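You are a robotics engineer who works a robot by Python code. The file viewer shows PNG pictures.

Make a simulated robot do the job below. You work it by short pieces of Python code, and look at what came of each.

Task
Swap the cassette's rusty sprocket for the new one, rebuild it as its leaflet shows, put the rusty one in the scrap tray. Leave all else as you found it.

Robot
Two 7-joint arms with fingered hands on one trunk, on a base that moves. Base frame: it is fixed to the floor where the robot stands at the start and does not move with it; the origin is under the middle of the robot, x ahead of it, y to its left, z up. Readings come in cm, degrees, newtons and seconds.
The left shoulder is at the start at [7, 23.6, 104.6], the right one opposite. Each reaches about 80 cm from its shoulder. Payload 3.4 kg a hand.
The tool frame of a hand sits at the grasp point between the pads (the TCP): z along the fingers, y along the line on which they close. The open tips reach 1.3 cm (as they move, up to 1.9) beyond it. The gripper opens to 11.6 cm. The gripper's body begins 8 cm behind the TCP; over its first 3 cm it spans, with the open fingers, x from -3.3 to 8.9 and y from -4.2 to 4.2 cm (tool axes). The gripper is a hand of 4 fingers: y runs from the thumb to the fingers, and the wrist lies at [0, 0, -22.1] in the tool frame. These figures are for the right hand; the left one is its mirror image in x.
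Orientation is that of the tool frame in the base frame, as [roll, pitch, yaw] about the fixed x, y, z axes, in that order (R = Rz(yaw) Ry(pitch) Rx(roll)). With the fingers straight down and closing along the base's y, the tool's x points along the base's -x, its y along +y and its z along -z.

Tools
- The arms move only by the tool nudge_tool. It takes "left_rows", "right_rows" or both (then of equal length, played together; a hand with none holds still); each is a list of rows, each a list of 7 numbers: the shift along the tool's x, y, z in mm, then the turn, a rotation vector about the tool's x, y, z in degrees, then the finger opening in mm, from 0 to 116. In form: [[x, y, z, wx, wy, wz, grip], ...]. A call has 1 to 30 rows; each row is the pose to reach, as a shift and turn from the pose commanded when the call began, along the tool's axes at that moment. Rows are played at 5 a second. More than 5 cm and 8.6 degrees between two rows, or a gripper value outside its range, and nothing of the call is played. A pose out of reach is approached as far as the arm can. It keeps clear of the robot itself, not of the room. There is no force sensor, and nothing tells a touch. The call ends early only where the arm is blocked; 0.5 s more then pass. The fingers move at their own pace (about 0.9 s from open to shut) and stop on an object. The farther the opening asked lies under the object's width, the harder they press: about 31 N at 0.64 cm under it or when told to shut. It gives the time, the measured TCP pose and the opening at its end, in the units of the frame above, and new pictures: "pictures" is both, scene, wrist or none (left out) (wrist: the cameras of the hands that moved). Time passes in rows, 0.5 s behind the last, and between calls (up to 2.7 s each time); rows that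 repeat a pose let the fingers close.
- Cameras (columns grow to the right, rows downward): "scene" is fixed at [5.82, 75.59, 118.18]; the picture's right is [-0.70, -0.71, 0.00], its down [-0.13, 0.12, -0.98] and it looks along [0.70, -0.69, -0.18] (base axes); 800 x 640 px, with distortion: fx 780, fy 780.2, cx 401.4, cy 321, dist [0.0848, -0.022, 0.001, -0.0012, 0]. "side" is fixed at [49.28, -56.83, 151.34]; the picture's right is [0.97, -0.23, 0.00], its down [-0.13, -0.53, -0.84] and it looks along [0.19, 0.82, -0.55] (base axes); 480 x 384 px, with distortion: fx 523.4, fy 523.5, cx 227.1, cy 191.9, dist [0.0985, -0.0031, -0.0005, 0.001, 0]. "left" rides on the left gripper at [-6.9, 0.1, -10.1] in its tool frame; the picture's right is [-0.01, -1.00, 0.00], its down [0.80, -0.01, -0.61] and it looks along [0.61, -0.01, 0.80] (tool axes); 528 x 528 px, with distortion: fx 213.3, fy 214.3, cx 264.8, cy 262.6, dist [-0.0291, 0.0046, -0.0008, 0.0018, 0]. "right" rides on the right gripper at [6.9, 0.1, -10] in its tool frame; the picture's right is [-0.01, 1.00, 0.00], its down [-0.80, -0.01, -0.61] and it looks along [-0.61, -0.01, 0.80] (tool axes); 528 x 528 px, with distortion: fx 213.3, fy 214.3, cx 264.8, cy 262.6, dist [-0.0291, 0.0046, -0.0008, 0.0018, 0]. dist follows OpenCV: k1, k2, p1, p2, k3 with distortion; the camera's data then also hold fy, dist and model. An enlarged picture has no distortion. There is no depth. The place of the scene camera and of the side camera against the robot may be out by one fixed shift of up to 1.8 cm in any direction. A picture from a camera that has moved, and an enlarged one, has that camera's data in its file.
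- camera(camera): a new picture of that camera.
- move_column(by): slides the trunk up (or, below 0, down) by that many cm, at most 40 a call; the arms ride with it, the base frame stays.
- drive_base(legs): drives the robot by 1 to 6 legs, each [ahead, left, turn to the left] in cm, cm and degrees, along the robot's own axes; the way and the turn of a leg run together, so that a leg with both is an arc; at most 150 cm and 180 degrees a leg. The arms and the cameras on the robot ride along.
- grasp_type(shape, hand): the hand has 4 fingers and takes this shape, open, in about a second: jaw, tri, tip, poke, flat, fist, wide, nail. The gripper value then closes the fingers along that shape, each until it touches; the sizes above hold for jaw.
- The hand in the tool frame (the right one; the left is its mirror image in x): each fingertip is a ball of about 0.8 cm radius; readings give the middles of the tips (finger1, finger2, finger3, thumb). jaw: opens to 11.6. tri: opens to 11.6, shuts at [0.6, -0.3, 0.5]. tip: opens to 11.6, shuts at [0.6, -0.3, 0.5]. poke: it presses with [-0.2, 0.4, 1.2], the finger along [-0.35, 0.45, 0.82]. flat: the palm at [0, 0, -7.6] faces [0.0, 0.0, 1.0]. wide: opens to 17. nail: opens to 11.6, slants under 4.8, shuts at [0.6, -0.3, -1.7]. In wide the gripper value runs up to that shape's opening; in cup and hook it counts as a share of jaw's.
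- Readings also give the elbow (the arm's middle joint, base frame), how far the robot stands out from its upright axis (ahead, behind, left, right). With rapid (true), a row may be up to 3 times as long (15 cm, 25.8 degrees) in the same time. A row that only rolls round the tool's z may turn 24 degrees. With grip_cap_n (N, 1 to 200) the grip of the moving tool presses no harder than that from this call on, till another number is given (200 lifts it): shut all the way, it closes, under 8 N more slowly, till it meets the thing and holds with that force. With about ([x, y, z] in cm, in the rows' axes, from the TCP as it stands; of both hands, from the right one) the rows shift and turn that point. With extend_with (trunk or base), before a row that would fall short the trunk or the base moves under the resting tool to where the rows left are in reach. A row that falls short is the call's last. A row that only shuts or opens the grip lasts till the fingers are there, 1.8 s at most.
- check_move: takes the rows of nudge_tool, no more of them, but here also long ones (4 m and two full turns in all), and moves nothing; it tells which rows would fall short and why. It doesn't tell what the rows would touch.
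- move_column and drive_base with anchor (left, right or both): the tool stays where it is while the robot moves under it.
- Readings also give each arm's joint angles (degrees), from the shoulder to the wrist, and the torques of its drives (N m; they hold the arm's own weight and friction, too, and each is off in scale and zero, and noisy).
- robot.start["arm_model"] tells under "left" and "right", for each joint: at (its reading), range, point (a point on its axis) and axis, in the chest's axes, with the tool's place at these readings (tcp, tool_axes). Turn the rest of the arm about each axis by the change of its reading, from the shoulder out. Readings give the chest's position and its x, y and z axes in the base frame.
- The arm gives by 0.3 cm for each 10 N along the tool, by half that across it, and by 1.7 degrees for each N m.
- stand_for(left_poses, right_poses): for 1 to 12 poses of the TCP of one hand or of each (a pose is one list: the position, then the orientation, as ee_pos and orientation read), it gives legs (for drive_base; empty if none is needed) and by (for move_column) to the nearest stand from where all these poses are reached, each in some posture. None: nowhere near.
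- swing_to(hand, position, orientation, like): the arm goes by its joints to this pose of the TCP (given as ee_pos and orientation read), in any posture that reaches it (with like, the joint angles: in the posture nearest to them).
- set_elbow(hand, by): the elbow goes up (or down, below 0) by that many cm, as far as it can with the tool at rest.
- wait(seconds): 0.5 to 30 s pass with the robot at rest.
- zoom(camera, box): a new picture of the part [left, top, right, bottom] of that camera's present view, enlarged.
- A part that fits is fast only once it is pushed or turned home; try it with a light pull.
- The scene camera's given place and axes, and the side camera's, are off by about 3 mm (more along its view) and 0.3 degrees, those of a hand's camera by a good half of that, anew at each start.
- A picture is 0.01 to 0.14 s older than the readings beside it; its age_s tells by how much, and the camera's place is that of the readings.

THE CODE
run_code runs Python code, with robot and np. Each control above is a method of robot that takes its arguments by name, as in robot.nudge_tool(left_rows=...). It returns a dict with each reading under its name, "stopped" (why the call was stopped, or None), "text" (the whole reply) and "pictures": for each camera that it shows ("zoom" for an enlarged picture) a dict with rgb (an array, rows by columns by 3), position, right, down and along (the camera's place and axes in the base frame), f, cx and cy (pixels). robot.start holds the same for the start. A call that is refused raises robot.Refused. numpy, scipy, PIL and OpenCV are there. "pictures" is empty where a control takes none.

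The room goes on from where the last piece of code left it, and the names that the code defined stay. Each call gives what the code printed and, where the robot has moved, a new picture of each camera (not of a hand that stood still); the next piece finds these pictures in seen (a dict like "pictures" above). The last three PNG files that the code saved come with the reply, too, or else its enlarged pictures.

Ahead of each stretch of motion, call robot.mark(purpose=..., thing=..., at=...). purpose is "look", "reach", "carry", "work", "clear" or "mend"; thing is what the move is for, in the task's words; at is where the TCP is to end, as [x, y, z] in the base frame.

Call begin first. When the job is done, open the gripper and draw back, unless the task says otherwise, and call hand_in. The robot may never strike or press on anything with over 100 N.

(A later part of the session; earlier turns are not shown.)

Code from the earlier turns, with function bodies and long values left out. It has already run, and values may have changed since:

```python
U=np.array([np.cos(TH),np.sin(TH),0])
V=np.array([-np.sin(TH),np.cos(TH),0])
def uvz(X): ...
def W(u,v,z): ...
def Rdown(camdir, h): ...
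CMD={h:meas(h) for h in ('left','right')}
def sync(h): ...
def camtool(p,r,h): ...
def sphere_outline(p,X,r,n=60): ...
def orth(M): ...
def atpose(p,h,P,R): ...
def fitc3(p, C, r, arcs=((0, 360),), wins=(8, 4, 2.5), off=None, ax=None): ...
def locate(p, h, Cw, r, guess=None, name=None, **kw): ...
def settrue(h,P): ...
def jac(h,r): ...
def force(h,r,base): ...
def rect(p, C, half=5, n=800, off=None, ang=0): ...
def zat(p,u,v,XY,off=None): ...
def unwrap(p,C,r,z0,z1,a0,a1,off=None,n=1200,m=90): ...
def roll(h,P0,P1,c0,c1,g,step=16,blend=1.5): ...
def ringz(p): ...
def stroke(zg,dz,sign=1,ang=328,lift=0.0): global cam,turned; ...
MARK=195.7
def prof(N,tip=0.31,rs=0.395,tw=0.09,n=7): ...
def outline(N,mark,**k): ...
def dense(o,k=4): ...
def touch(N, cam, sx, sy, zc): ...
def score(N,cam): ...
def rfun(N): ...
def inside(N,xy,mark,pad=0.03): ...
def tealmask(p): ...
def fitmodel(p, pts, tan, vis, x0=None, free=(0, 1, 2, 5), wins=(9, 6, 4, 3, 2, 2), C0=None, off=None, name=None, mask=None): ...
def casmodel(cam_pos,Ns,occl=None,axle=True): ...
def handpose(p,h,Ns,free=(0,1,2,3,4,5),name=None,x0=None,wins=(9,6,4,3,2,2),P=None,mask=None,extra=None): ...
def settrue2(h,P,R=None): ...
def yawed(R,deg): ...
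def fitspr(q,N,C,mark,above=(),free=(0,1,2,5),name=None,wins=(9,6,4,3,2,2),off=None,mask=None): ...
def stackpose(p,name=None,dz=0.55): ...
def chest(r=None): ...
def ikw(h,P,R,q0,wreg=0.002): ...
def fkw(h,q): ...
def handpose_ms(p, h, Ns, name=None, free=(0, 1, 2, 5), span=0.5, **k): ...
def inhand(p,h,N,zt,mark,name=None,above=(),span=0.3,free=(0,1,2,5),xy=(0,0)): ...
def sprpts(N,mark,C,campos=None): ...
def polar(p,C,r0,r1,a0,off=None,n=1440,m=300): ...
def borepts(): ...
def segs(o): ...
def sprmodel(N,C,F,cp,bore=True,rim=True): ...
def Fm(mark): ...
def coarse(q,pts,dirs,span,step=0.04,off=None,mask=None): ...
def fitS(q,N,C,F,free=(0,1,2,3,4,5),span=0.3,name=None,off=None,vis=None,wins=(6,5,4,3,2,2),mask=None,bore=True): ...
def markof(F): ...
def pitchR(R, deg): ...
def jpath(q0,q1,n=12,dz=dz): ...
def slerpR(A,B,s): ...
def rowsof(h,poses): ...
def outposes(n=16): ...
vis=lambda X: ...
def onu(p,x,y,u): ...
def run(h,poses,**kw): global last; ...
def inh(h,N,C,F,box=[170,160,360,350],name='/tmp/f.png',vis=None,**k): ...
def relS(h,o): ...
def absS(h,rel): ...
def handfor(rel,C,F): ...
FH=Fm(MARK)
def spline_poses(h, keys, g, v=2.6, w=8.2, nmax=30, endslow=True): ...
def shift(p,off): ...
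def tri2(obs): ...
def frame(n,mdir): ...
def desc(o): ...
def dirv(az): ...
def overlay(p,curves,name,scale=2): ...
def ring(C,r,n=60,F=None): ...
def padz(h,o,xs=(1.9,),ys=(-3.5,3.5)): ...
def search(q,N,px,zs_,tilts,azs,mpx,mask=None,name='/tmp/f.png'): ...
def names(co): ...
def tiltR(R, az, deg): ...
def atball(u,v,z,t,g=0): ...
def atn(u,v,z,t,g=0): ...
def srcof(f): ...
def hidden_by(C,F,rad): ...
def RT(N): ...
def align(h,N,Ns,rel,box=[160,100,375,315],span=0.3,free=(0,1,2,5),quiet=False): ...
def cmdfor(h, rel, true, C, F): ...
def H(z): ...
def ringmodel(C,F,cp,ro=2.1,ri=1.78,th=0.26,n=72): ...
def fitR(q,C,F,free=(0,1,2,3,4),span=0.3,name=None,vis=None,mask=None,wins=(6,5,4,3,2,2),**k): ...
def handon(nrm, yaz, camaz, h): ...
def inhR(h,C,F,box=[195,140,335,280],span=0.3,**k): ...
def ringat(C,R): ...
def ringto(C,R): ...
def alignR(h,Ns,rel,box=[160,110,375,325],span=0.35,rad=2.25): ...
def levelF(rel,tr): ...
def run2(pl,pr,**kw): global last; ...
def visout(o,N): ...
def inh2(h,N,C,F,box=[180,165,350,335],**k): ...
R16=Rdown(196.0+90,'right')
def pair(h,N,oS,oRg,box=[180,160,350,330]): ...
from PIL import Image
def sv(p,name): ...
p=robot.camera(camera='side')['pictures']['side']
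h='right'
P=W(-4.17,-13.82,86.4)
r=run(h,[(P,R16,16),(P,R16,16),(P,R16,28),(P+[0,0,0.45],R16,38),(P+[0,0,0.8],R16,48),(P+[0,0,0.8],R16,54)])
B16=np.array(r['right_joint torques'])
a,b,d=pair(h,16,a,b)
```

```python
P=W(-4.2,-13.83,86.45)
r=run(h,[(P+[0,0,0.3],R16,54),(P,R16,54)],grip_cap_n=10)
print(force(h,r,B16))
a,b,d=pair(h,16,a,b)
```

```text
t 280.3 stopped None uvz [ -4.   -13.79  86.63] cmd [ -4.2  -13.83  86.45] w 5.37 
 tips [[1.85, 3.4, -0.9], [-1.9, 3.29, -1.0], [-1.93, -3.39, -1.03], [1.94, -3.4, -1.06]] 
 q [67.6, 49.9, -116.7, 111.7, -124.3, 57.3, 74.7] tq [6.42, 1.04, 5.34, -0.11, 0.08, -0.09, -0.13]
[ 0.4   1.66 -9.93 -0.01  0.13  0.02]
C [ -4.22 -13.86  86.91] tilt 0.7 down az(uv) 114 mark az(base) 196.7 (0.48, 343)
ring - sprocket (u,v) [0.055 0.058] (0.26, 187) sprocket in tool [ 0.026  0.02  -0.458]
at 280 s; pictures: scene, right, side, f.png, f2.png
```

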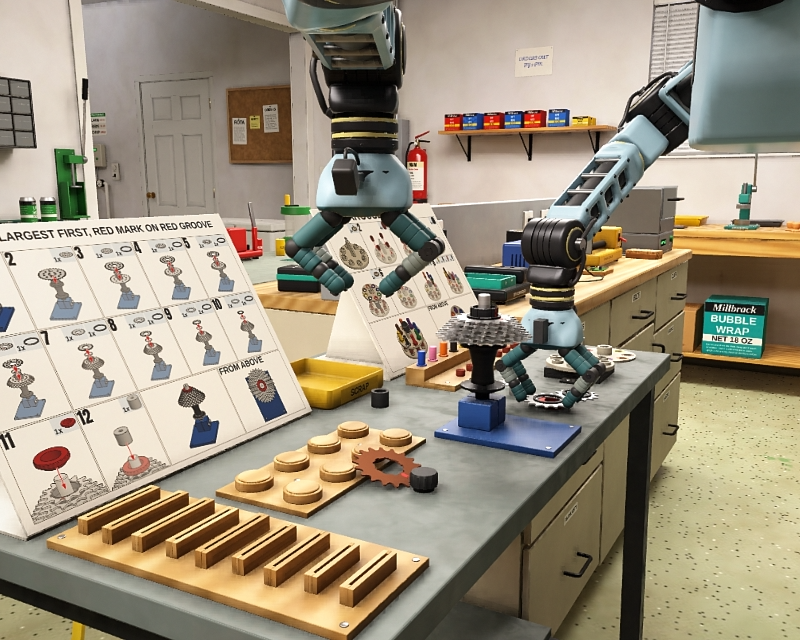

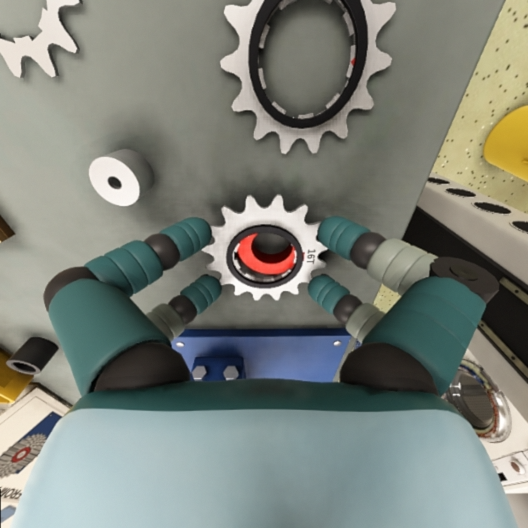

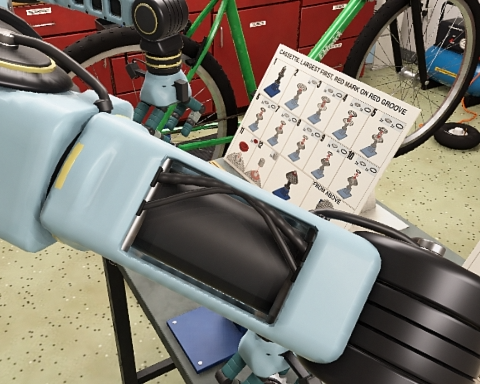

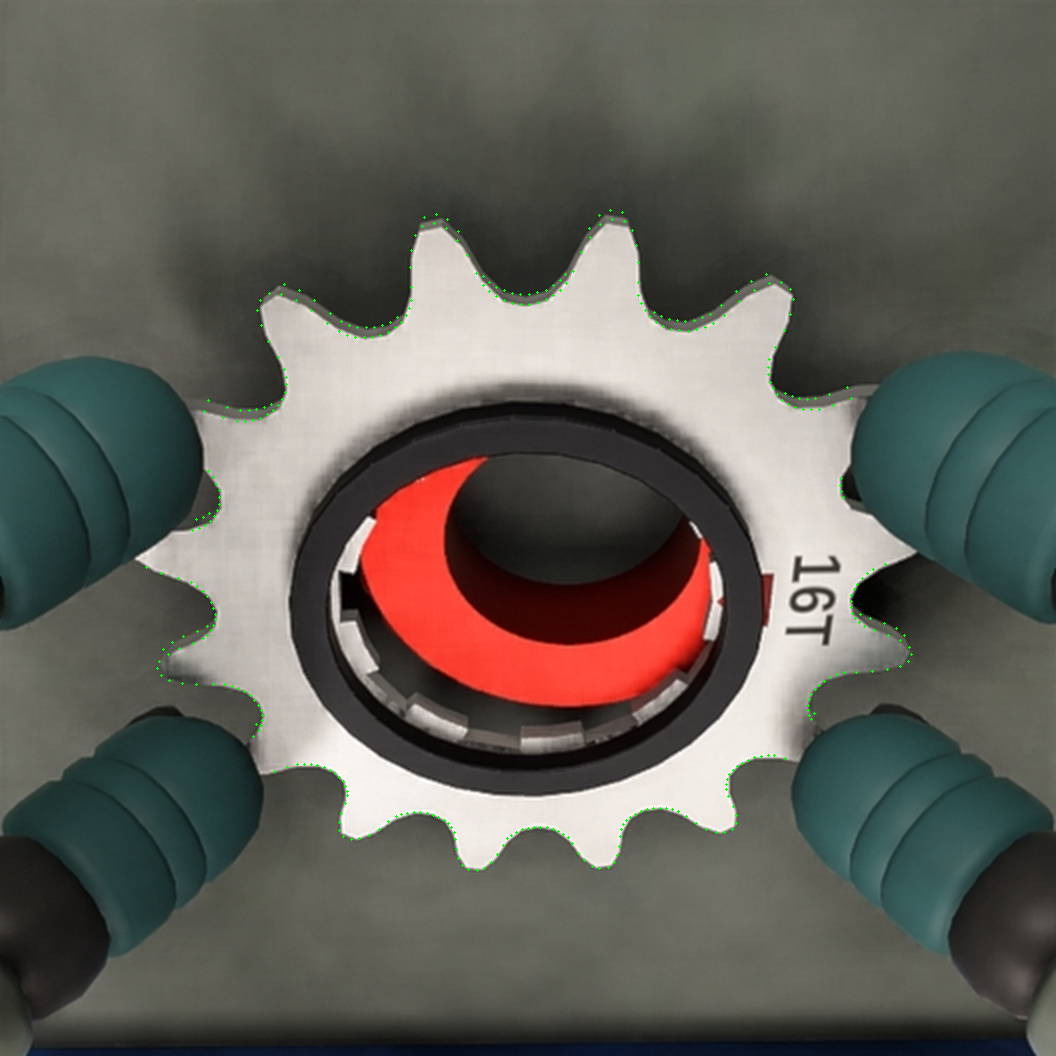

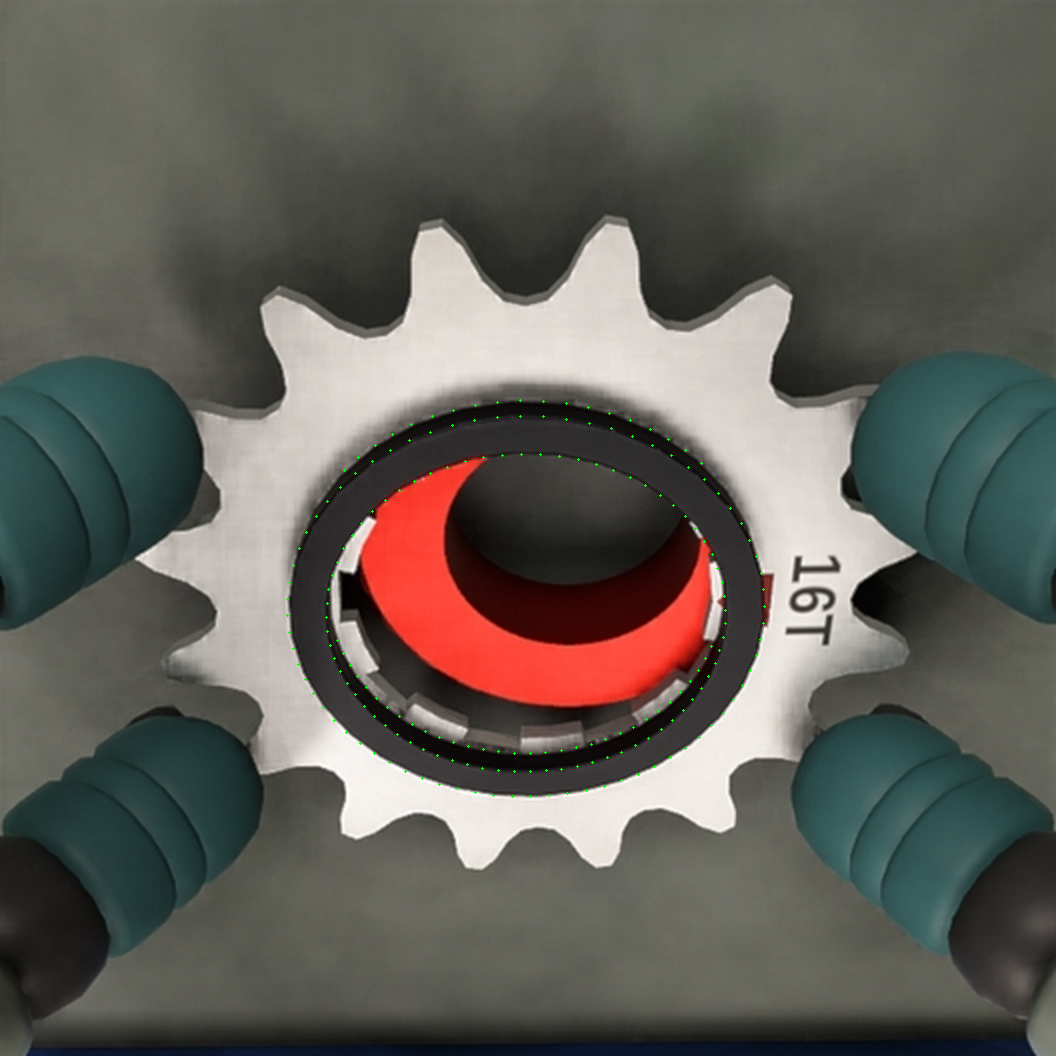

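```python
robot.mark(purpose='carry',thing='16T sprocket with its spacer',at=list(H(100.4)))
r=run(h,[(P,R16,0),(P+[0,0,0.5],R16,0),(P+[0,0,1.3],R16,0)],grip_cap_n=10)
print(force(h,r,B16))
a=(CMD[h][0]+[0,0,0.55],a[1])
a,b,d=pair(h,16,a,b); rel=relS(h,a); print(rel)
```

```text
t 281.4 stopped None uvz [ -4.02 -13.81  87.76] cmd [ -4.2  -13.83  87.75] w 5.2 
 tips [[1.92, 2.94, -1.32], [-1.93, 2.95, -1.18], [-1.86, -3.29, -1.03], [1.85, -3.27, -1.0]] 
 q [68.5, 51.1, -116.3, 113.9, -124.0, 58.7, 74.9] tq [8.02, 1.22, 6.87, 0.67, 0.15, 0.21, -0.16]
[ 0.07  0.42 -1.89 -0.03  0.14  0.05]
C [ -3.98 -13.87  88.24] tilt 2.5 down az(uv) 25 mark az(base) 196.6 (0.47, 301)
ring - sprocket (u,v) [0.077 0.034] (0.25, 185) sprocket in tool [ 0.042 -0.225 -0.487]
(array([ 0.042, -0.225, -0.487]), array([[ 0.01 ,  1.   , -0.018],
       [ 0.999, -0.01 , -0.039],
       [-0.039, -0.018, -0.999]]))
at 281 s; pictures: scene, right, side, f.png, f2.png
```

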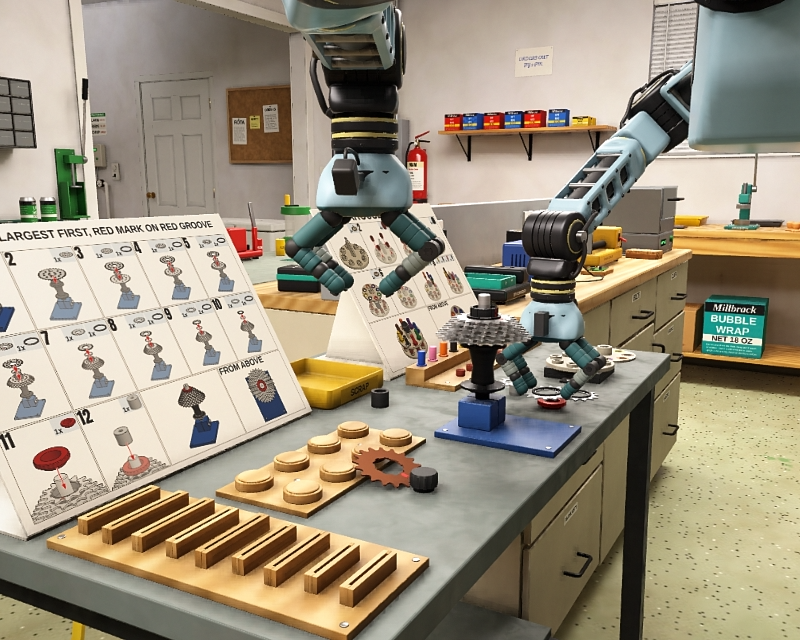

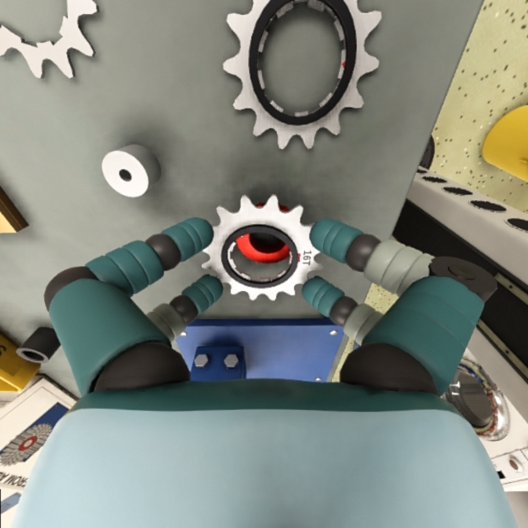

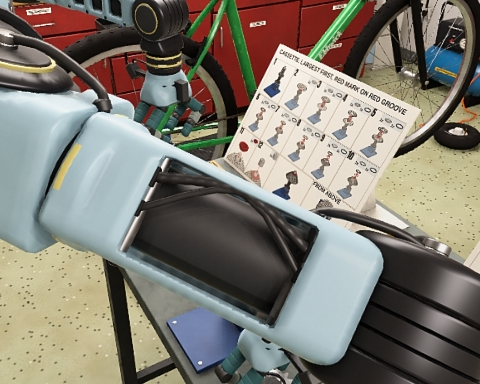

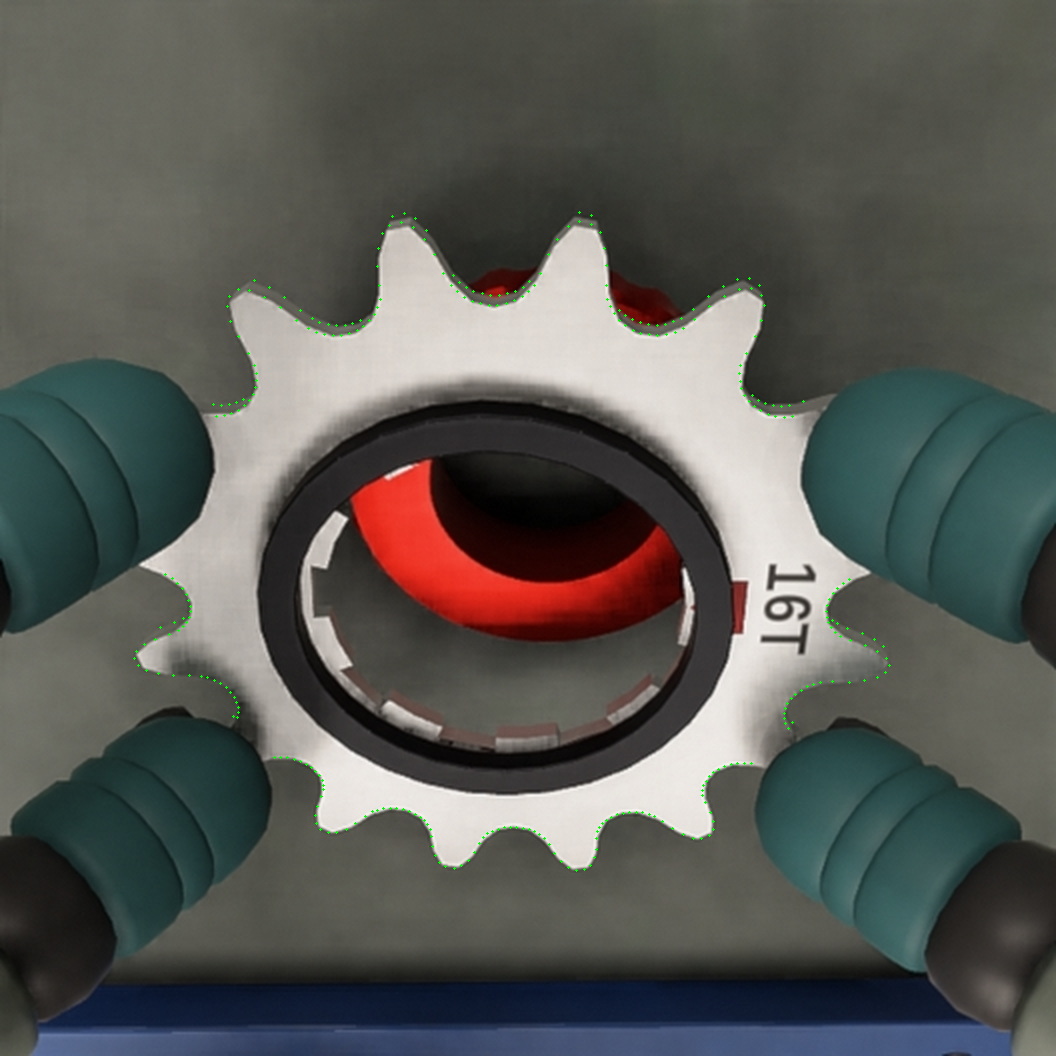

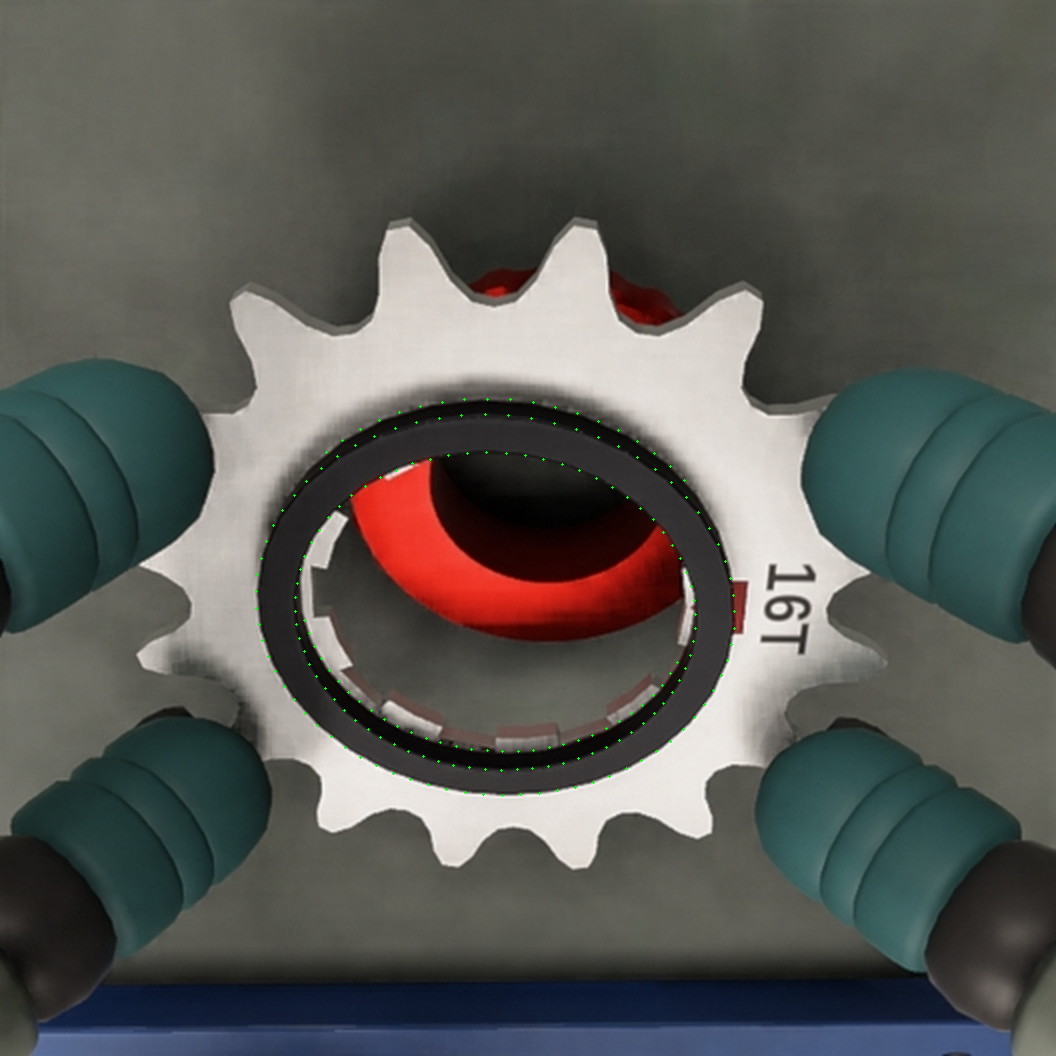

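```python
Pe,Re=handfor(rel,H(104.2),FH)
keys=[(W(-4.0,-13.2,95),slerpR(R16,Re,0.4)),(W(-2.9,-9.5,102.6),slerpR(R16,Re,0.8)),(W(-1.3,-4.2,104.3),Re),(Pe,Re)]
ps=spline_poses(h,keys,0)
print(len(ps)); print(np.round([uvz(p[0]) for p in ps],2))
print(robot.check_move(right_rows=rowsof(h,ps))['text'][:300])
def align2(h,N,Ns,rel,box=[160,100,375,315],span=0.3,free=(0,1,2,5),bore=False):
    z=robot.zoom(camera=h,box=box)['pictures']['zoom']; q=atpose(z,h,*CMD[h]); m=tealmask(z)
    z2=robot.zoom(camera=h,box=[180,160,350,330])['pictures']['zoom']; q2=atpose(z2,h,*CMD[h])
    o=fitS(q2,N,*absS(h,rel),span=0.2,mask=tealmask(z2),name='/tmp/f.png',bore=bore); rel=relS(h,o)
    Pt,Rt=handpose_ms(z,h,Ns,name='/tmp/f2.png',span=span,free=free,extra=hidden_by(o[0],o[1],RT(N)+0.12),mask=m)
    Ct=Pt+Rt@rel[0]; Ft=Rt@rel[1]
    print('rel',np.round(rel[0],3),np.round(rel[1][:,2],3),o[2:])
    print('part true uvz',np.round(uvz(Ct),3),'mark err %.2f'%(markof(Ft)-MARK),'tilt',np.round(np.degrees([Ft[:,2]@U,Ft[:,2]@V]),2))
    return rel,(Pt,Rt),z
```

```text
12
[[ -4.16 -13.73  90.17]
 [ -4.1  -13.54  92.59]
 [ -4.   -13.2   94.99]
 [ -3.84 -12.65  97.34]
 [ -3.59 -11.79  99.59]
 [ -3.21 -10.52 101.61]
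 [ -2.66  -8.73 103.13]
 [ -1.99  -6.57 104.  ]
 [ -1.32  -4.27 104.3 ]
 [ -0.77  -2.2  104.14]
 [ -0.43  -0.84 103.89]
 [ -0.21   0.05 103.71]]
every row is in reach
right fingertips at the last pose, as now bent (base frame): [[63.4, -1.8, 104.9], [62.4, 1.9, 104.9], [68.4, 3.5, 105.0], [69.4, -0.1, 104.9]]
at 281 s; pictures: scene, side
```

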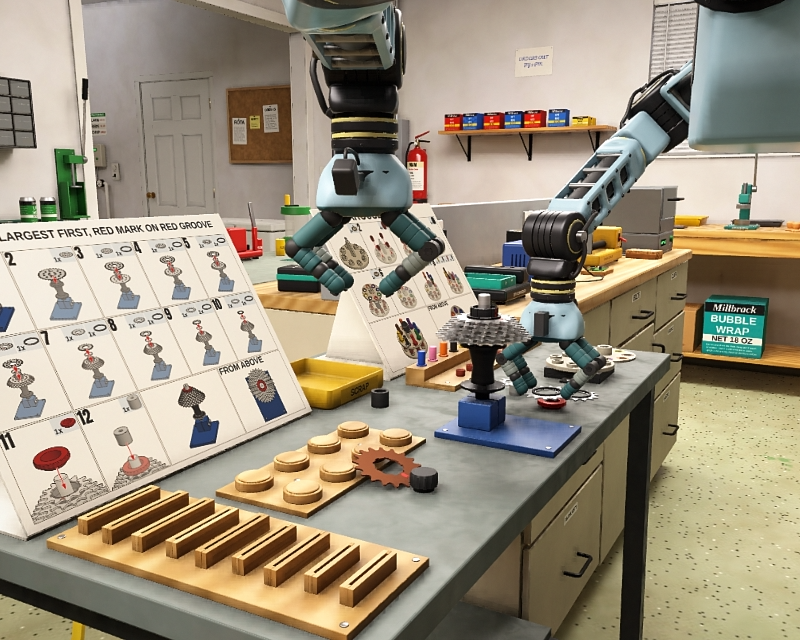

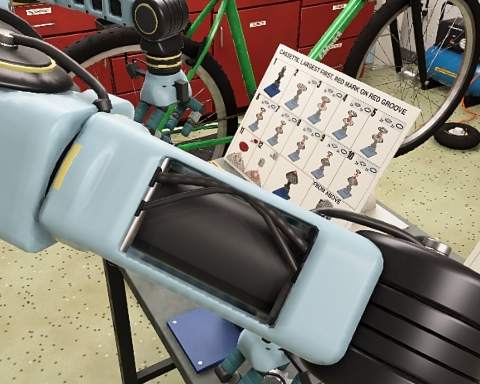

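```python
r=run(h,ps)
NS=[18,20,22,24,26,28]
rel,tr,z=align2(h,16,NS,rel)
```

```text
t 285.0 stopped None uvz [ -0.13  -0.07 103.92] cmd [ -0.21   0.05 103.71] w 5.27 
 tips [[1.9, 2.77, -1.37], [-1.92, 2.89, -1.26], [-1.88, -3.32, -0.87], [1.95, -3.34, -0.89]] 
 q [83.7, 32.1, -101.1, 117.5, -103.7, 78.4, 87.0] tq [9.77, 0.48, 8.4, 0.04, 0.02, 0.13, -0.12]
true [ 65.637   0.902 103.723] d [0.049 0.007 0.018] rot [-0.     0.    -0.043] res 0.49 1058
rel [ 0.044 -0.298 -0.474] [-0.007 -0.059 -0.998] (0.47, 312)
part true uvz [  0.12  -0.01 104.21] mark err -0.06 tilt [ 1.16 -0.64]
at 285 s; pictures: scene, right, side, f.png, f2.png
```

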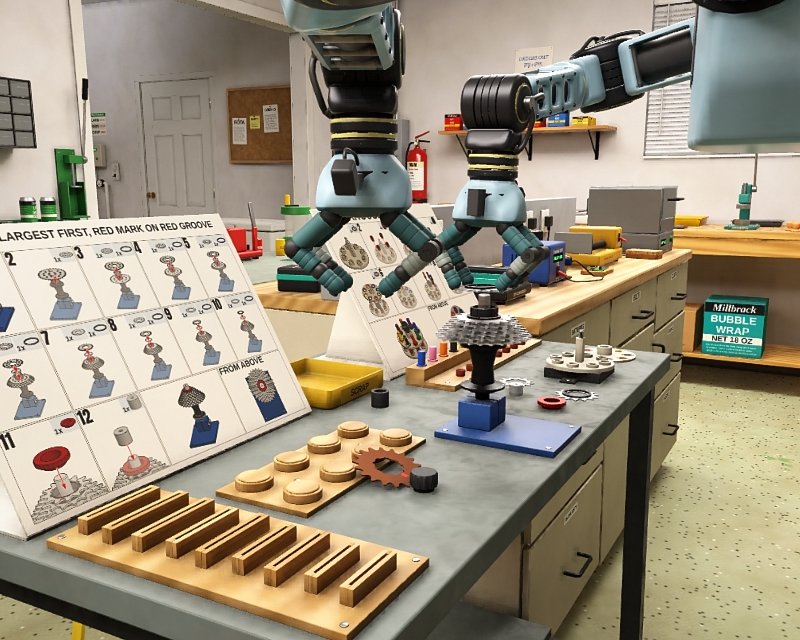

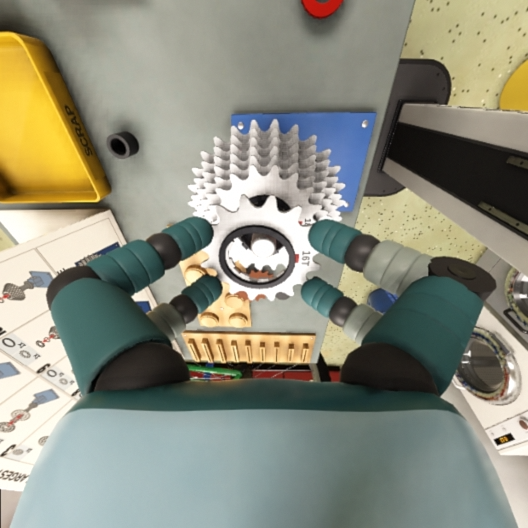

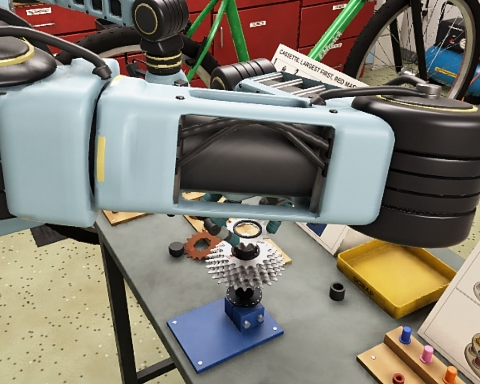

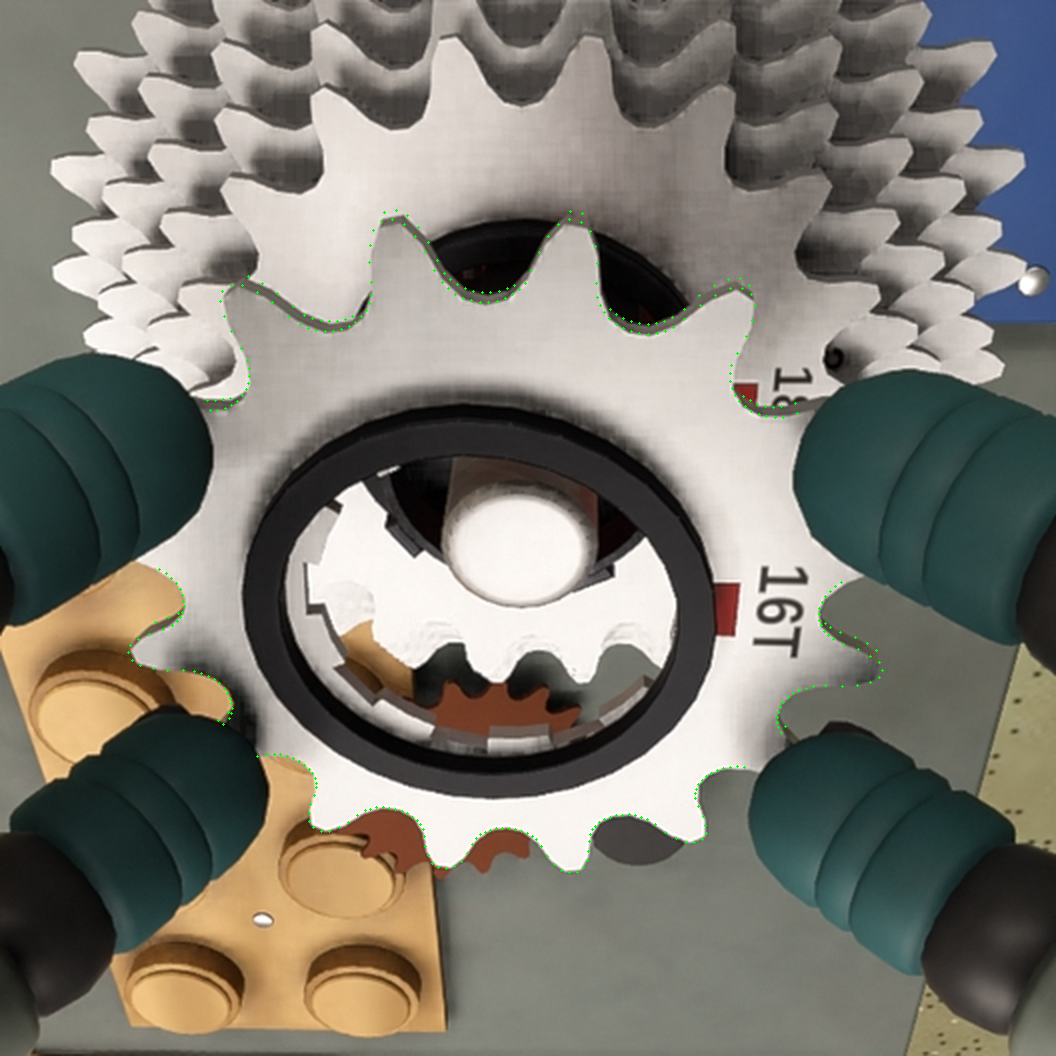

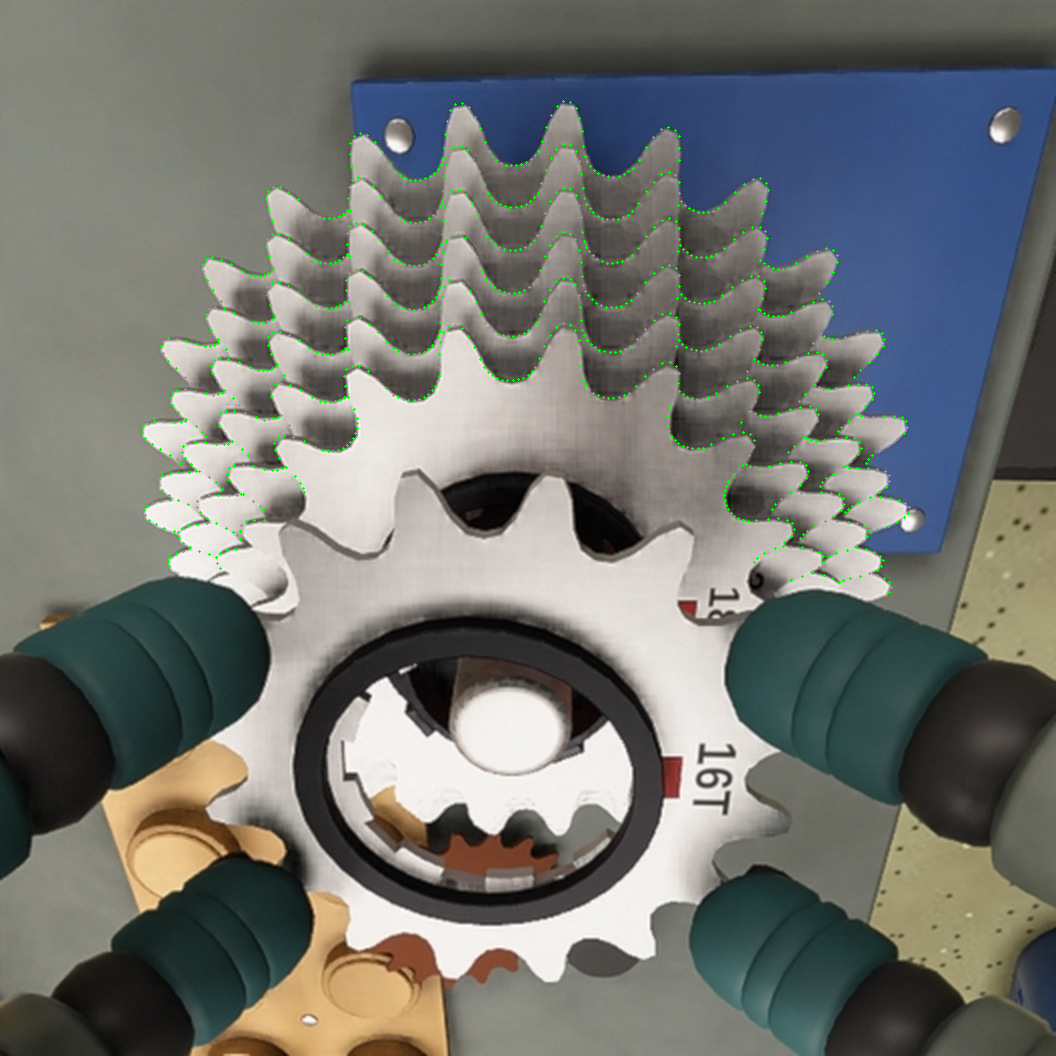

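```python
P1,R1=cmdfor(h,rel,tr,H(103.2),FH); P2,R2=cmdfor(h,rel,tr,H(102.3),FH)
r=run(h,[(P1,R1,0),(P2,R2,0)])
BH=np.array(r['right_joint torques'])
rel,tr,z=align2(h,16,NS,rel)
```

```text
t 285.8 stopped None uvz [ -0.28  -0.04 101.89] cmd [ -0.32   0.06 101.79] w 5.27 
 tips [[1.9, 2.77, -1.37], [-1.92, 2.89, -1.26], [-1.88, -3.32, -0.87], [1.95, -3.34, -0.89]] 
 q [82.1, 31.1, -104.1, 116.8, -108.0, 76.3, 88.7] tq [9.78, 0.38, 8.2, 0.16, -0.03, 0.06, -0.08]
true [ 65.477   0.871 101.802] d [-0.002  0.002  0.01 ] rot [-0.    0.   -0.14] res 0.49 913
rel [ 0.047 -0.298 -0.484] [-0.009 -0.06  -0.998] (0.49, 304)
part true uvz [ -0.05   0.01 102.3 ] mark err -0.17 tilt [0.06 0.13]
at 286 s; pictures: scene, right, side, f.png, f2.png
```

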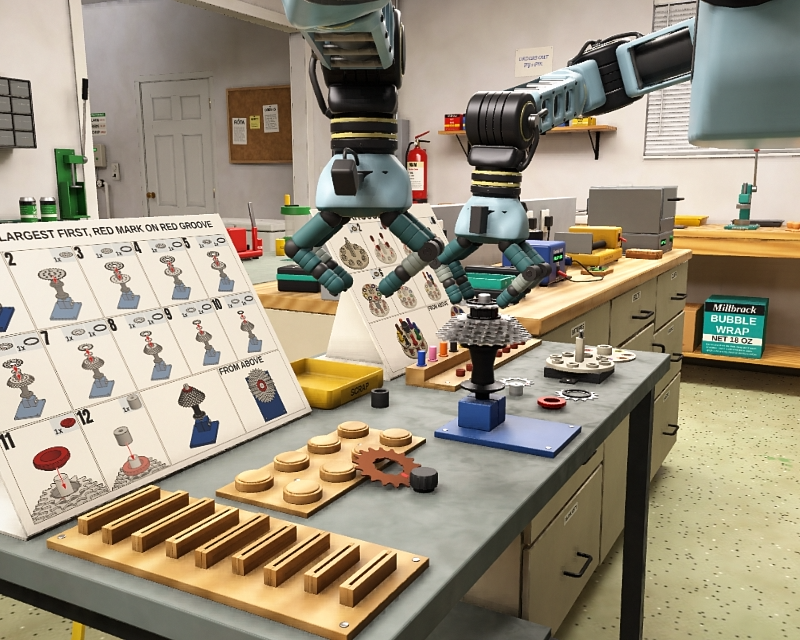

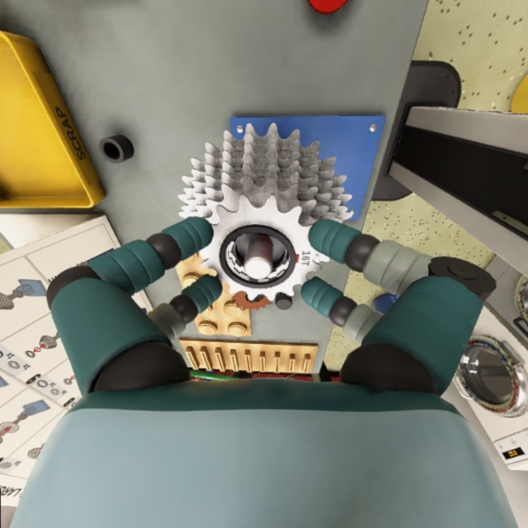

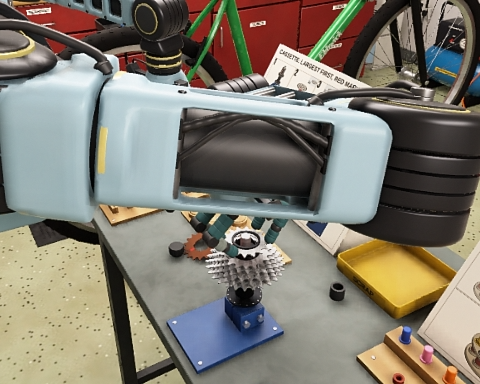

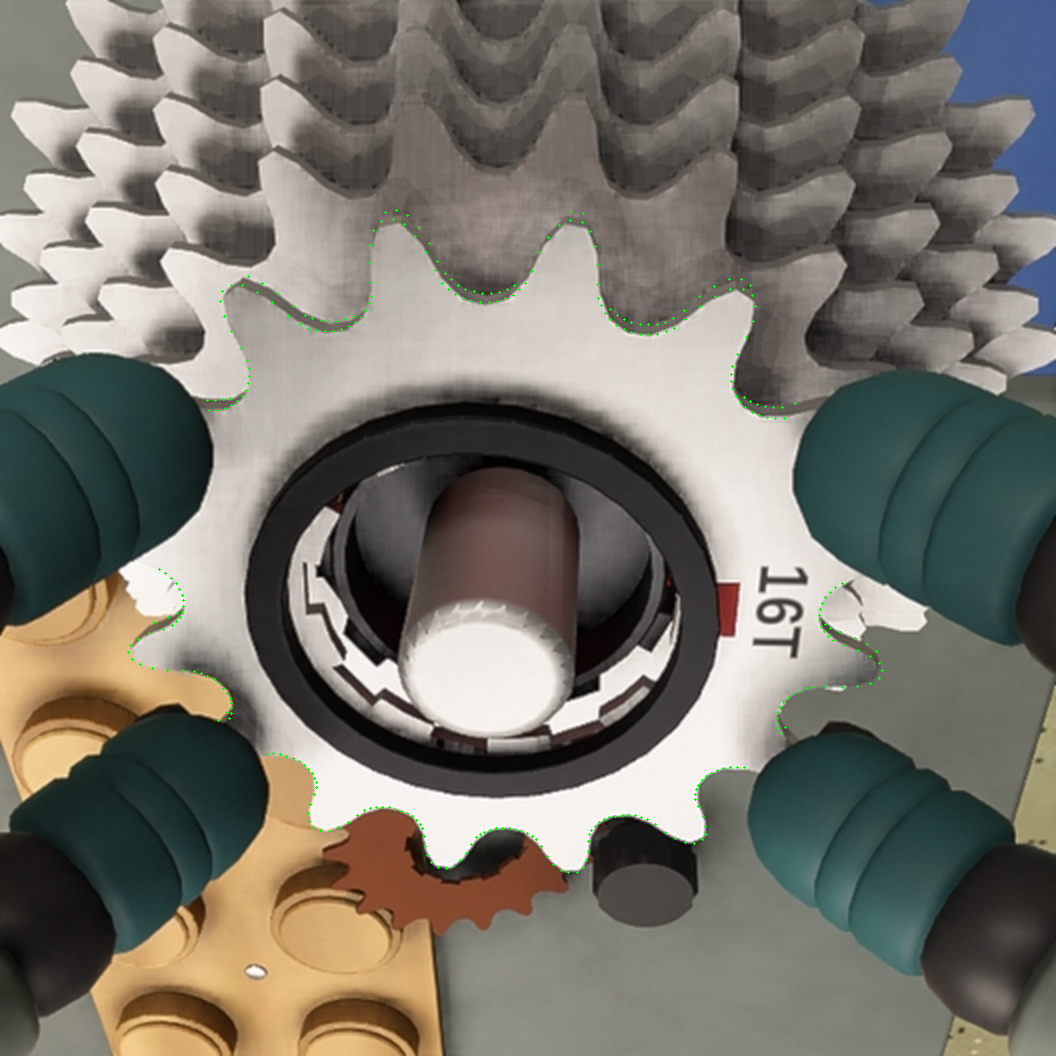

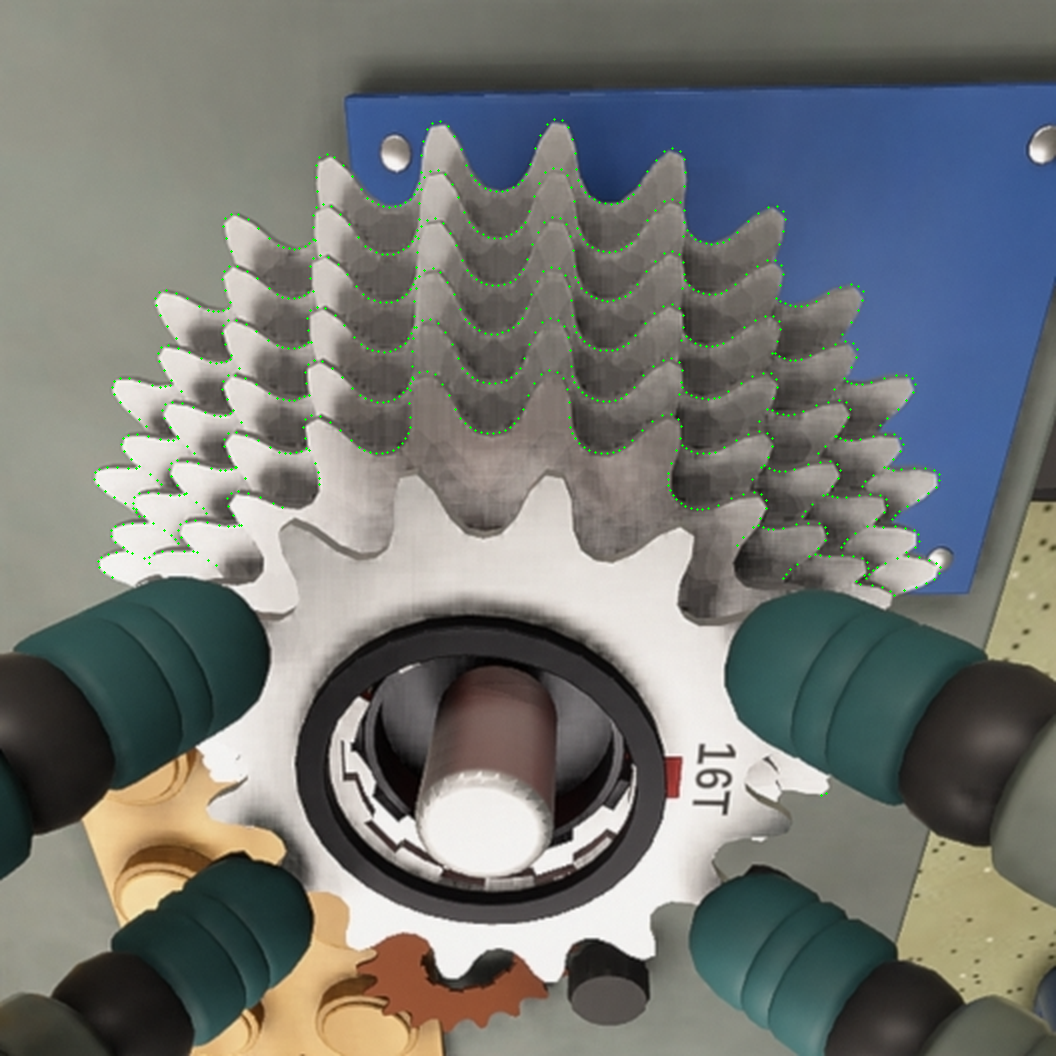

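```python
P1,R1=cmdfor(h,rel,tr,H(102.0),FH); P2,R2=cmdfor(h,rel,tr,H(101.62),FH)
r=run(h,[(P1,R1,0),(P2,R2,0)])
print(force(h,r,BH))
rel,tr,z=align2(h,16,NS,rel)
```

```text
t 286.7 stopped None uvz [ -0.14  -0.19 101.19] cmd [ -0.27   0.05 101.11] w 5.27 
 tips [[1.87, 2.88, -1.34], [-1.92, 2.89, -1.26], [-1.88, -3.32, -0.87], [1.95, -3.34, -0.89]] 
 q [81.4, 30.7, -104.5, 116.0, -108.7, 75.6, 88.5] tq [10.71, 0.36, 8.86, -0.25, -0.51, -0.21, -0.08]
[ 1.72  1.66  0.3   0.01 -0.02  0.  ]
true [ 65.537   0.9   101.149] d [0.007 0.022 0.04 ] rot [ 0.    -0.    -0.335] res 0.5 826
rel [ 0.04  -0.291 -0.47 ] [-0.006 -0.061 -0.998] (0.48, 309)
part true uvz [  0.01   0.02 101.64] mark err -0.20 tilt [ 0.02 -0.18]
at 287 s; pictures: scene, right, side, f.png, f2.png
```

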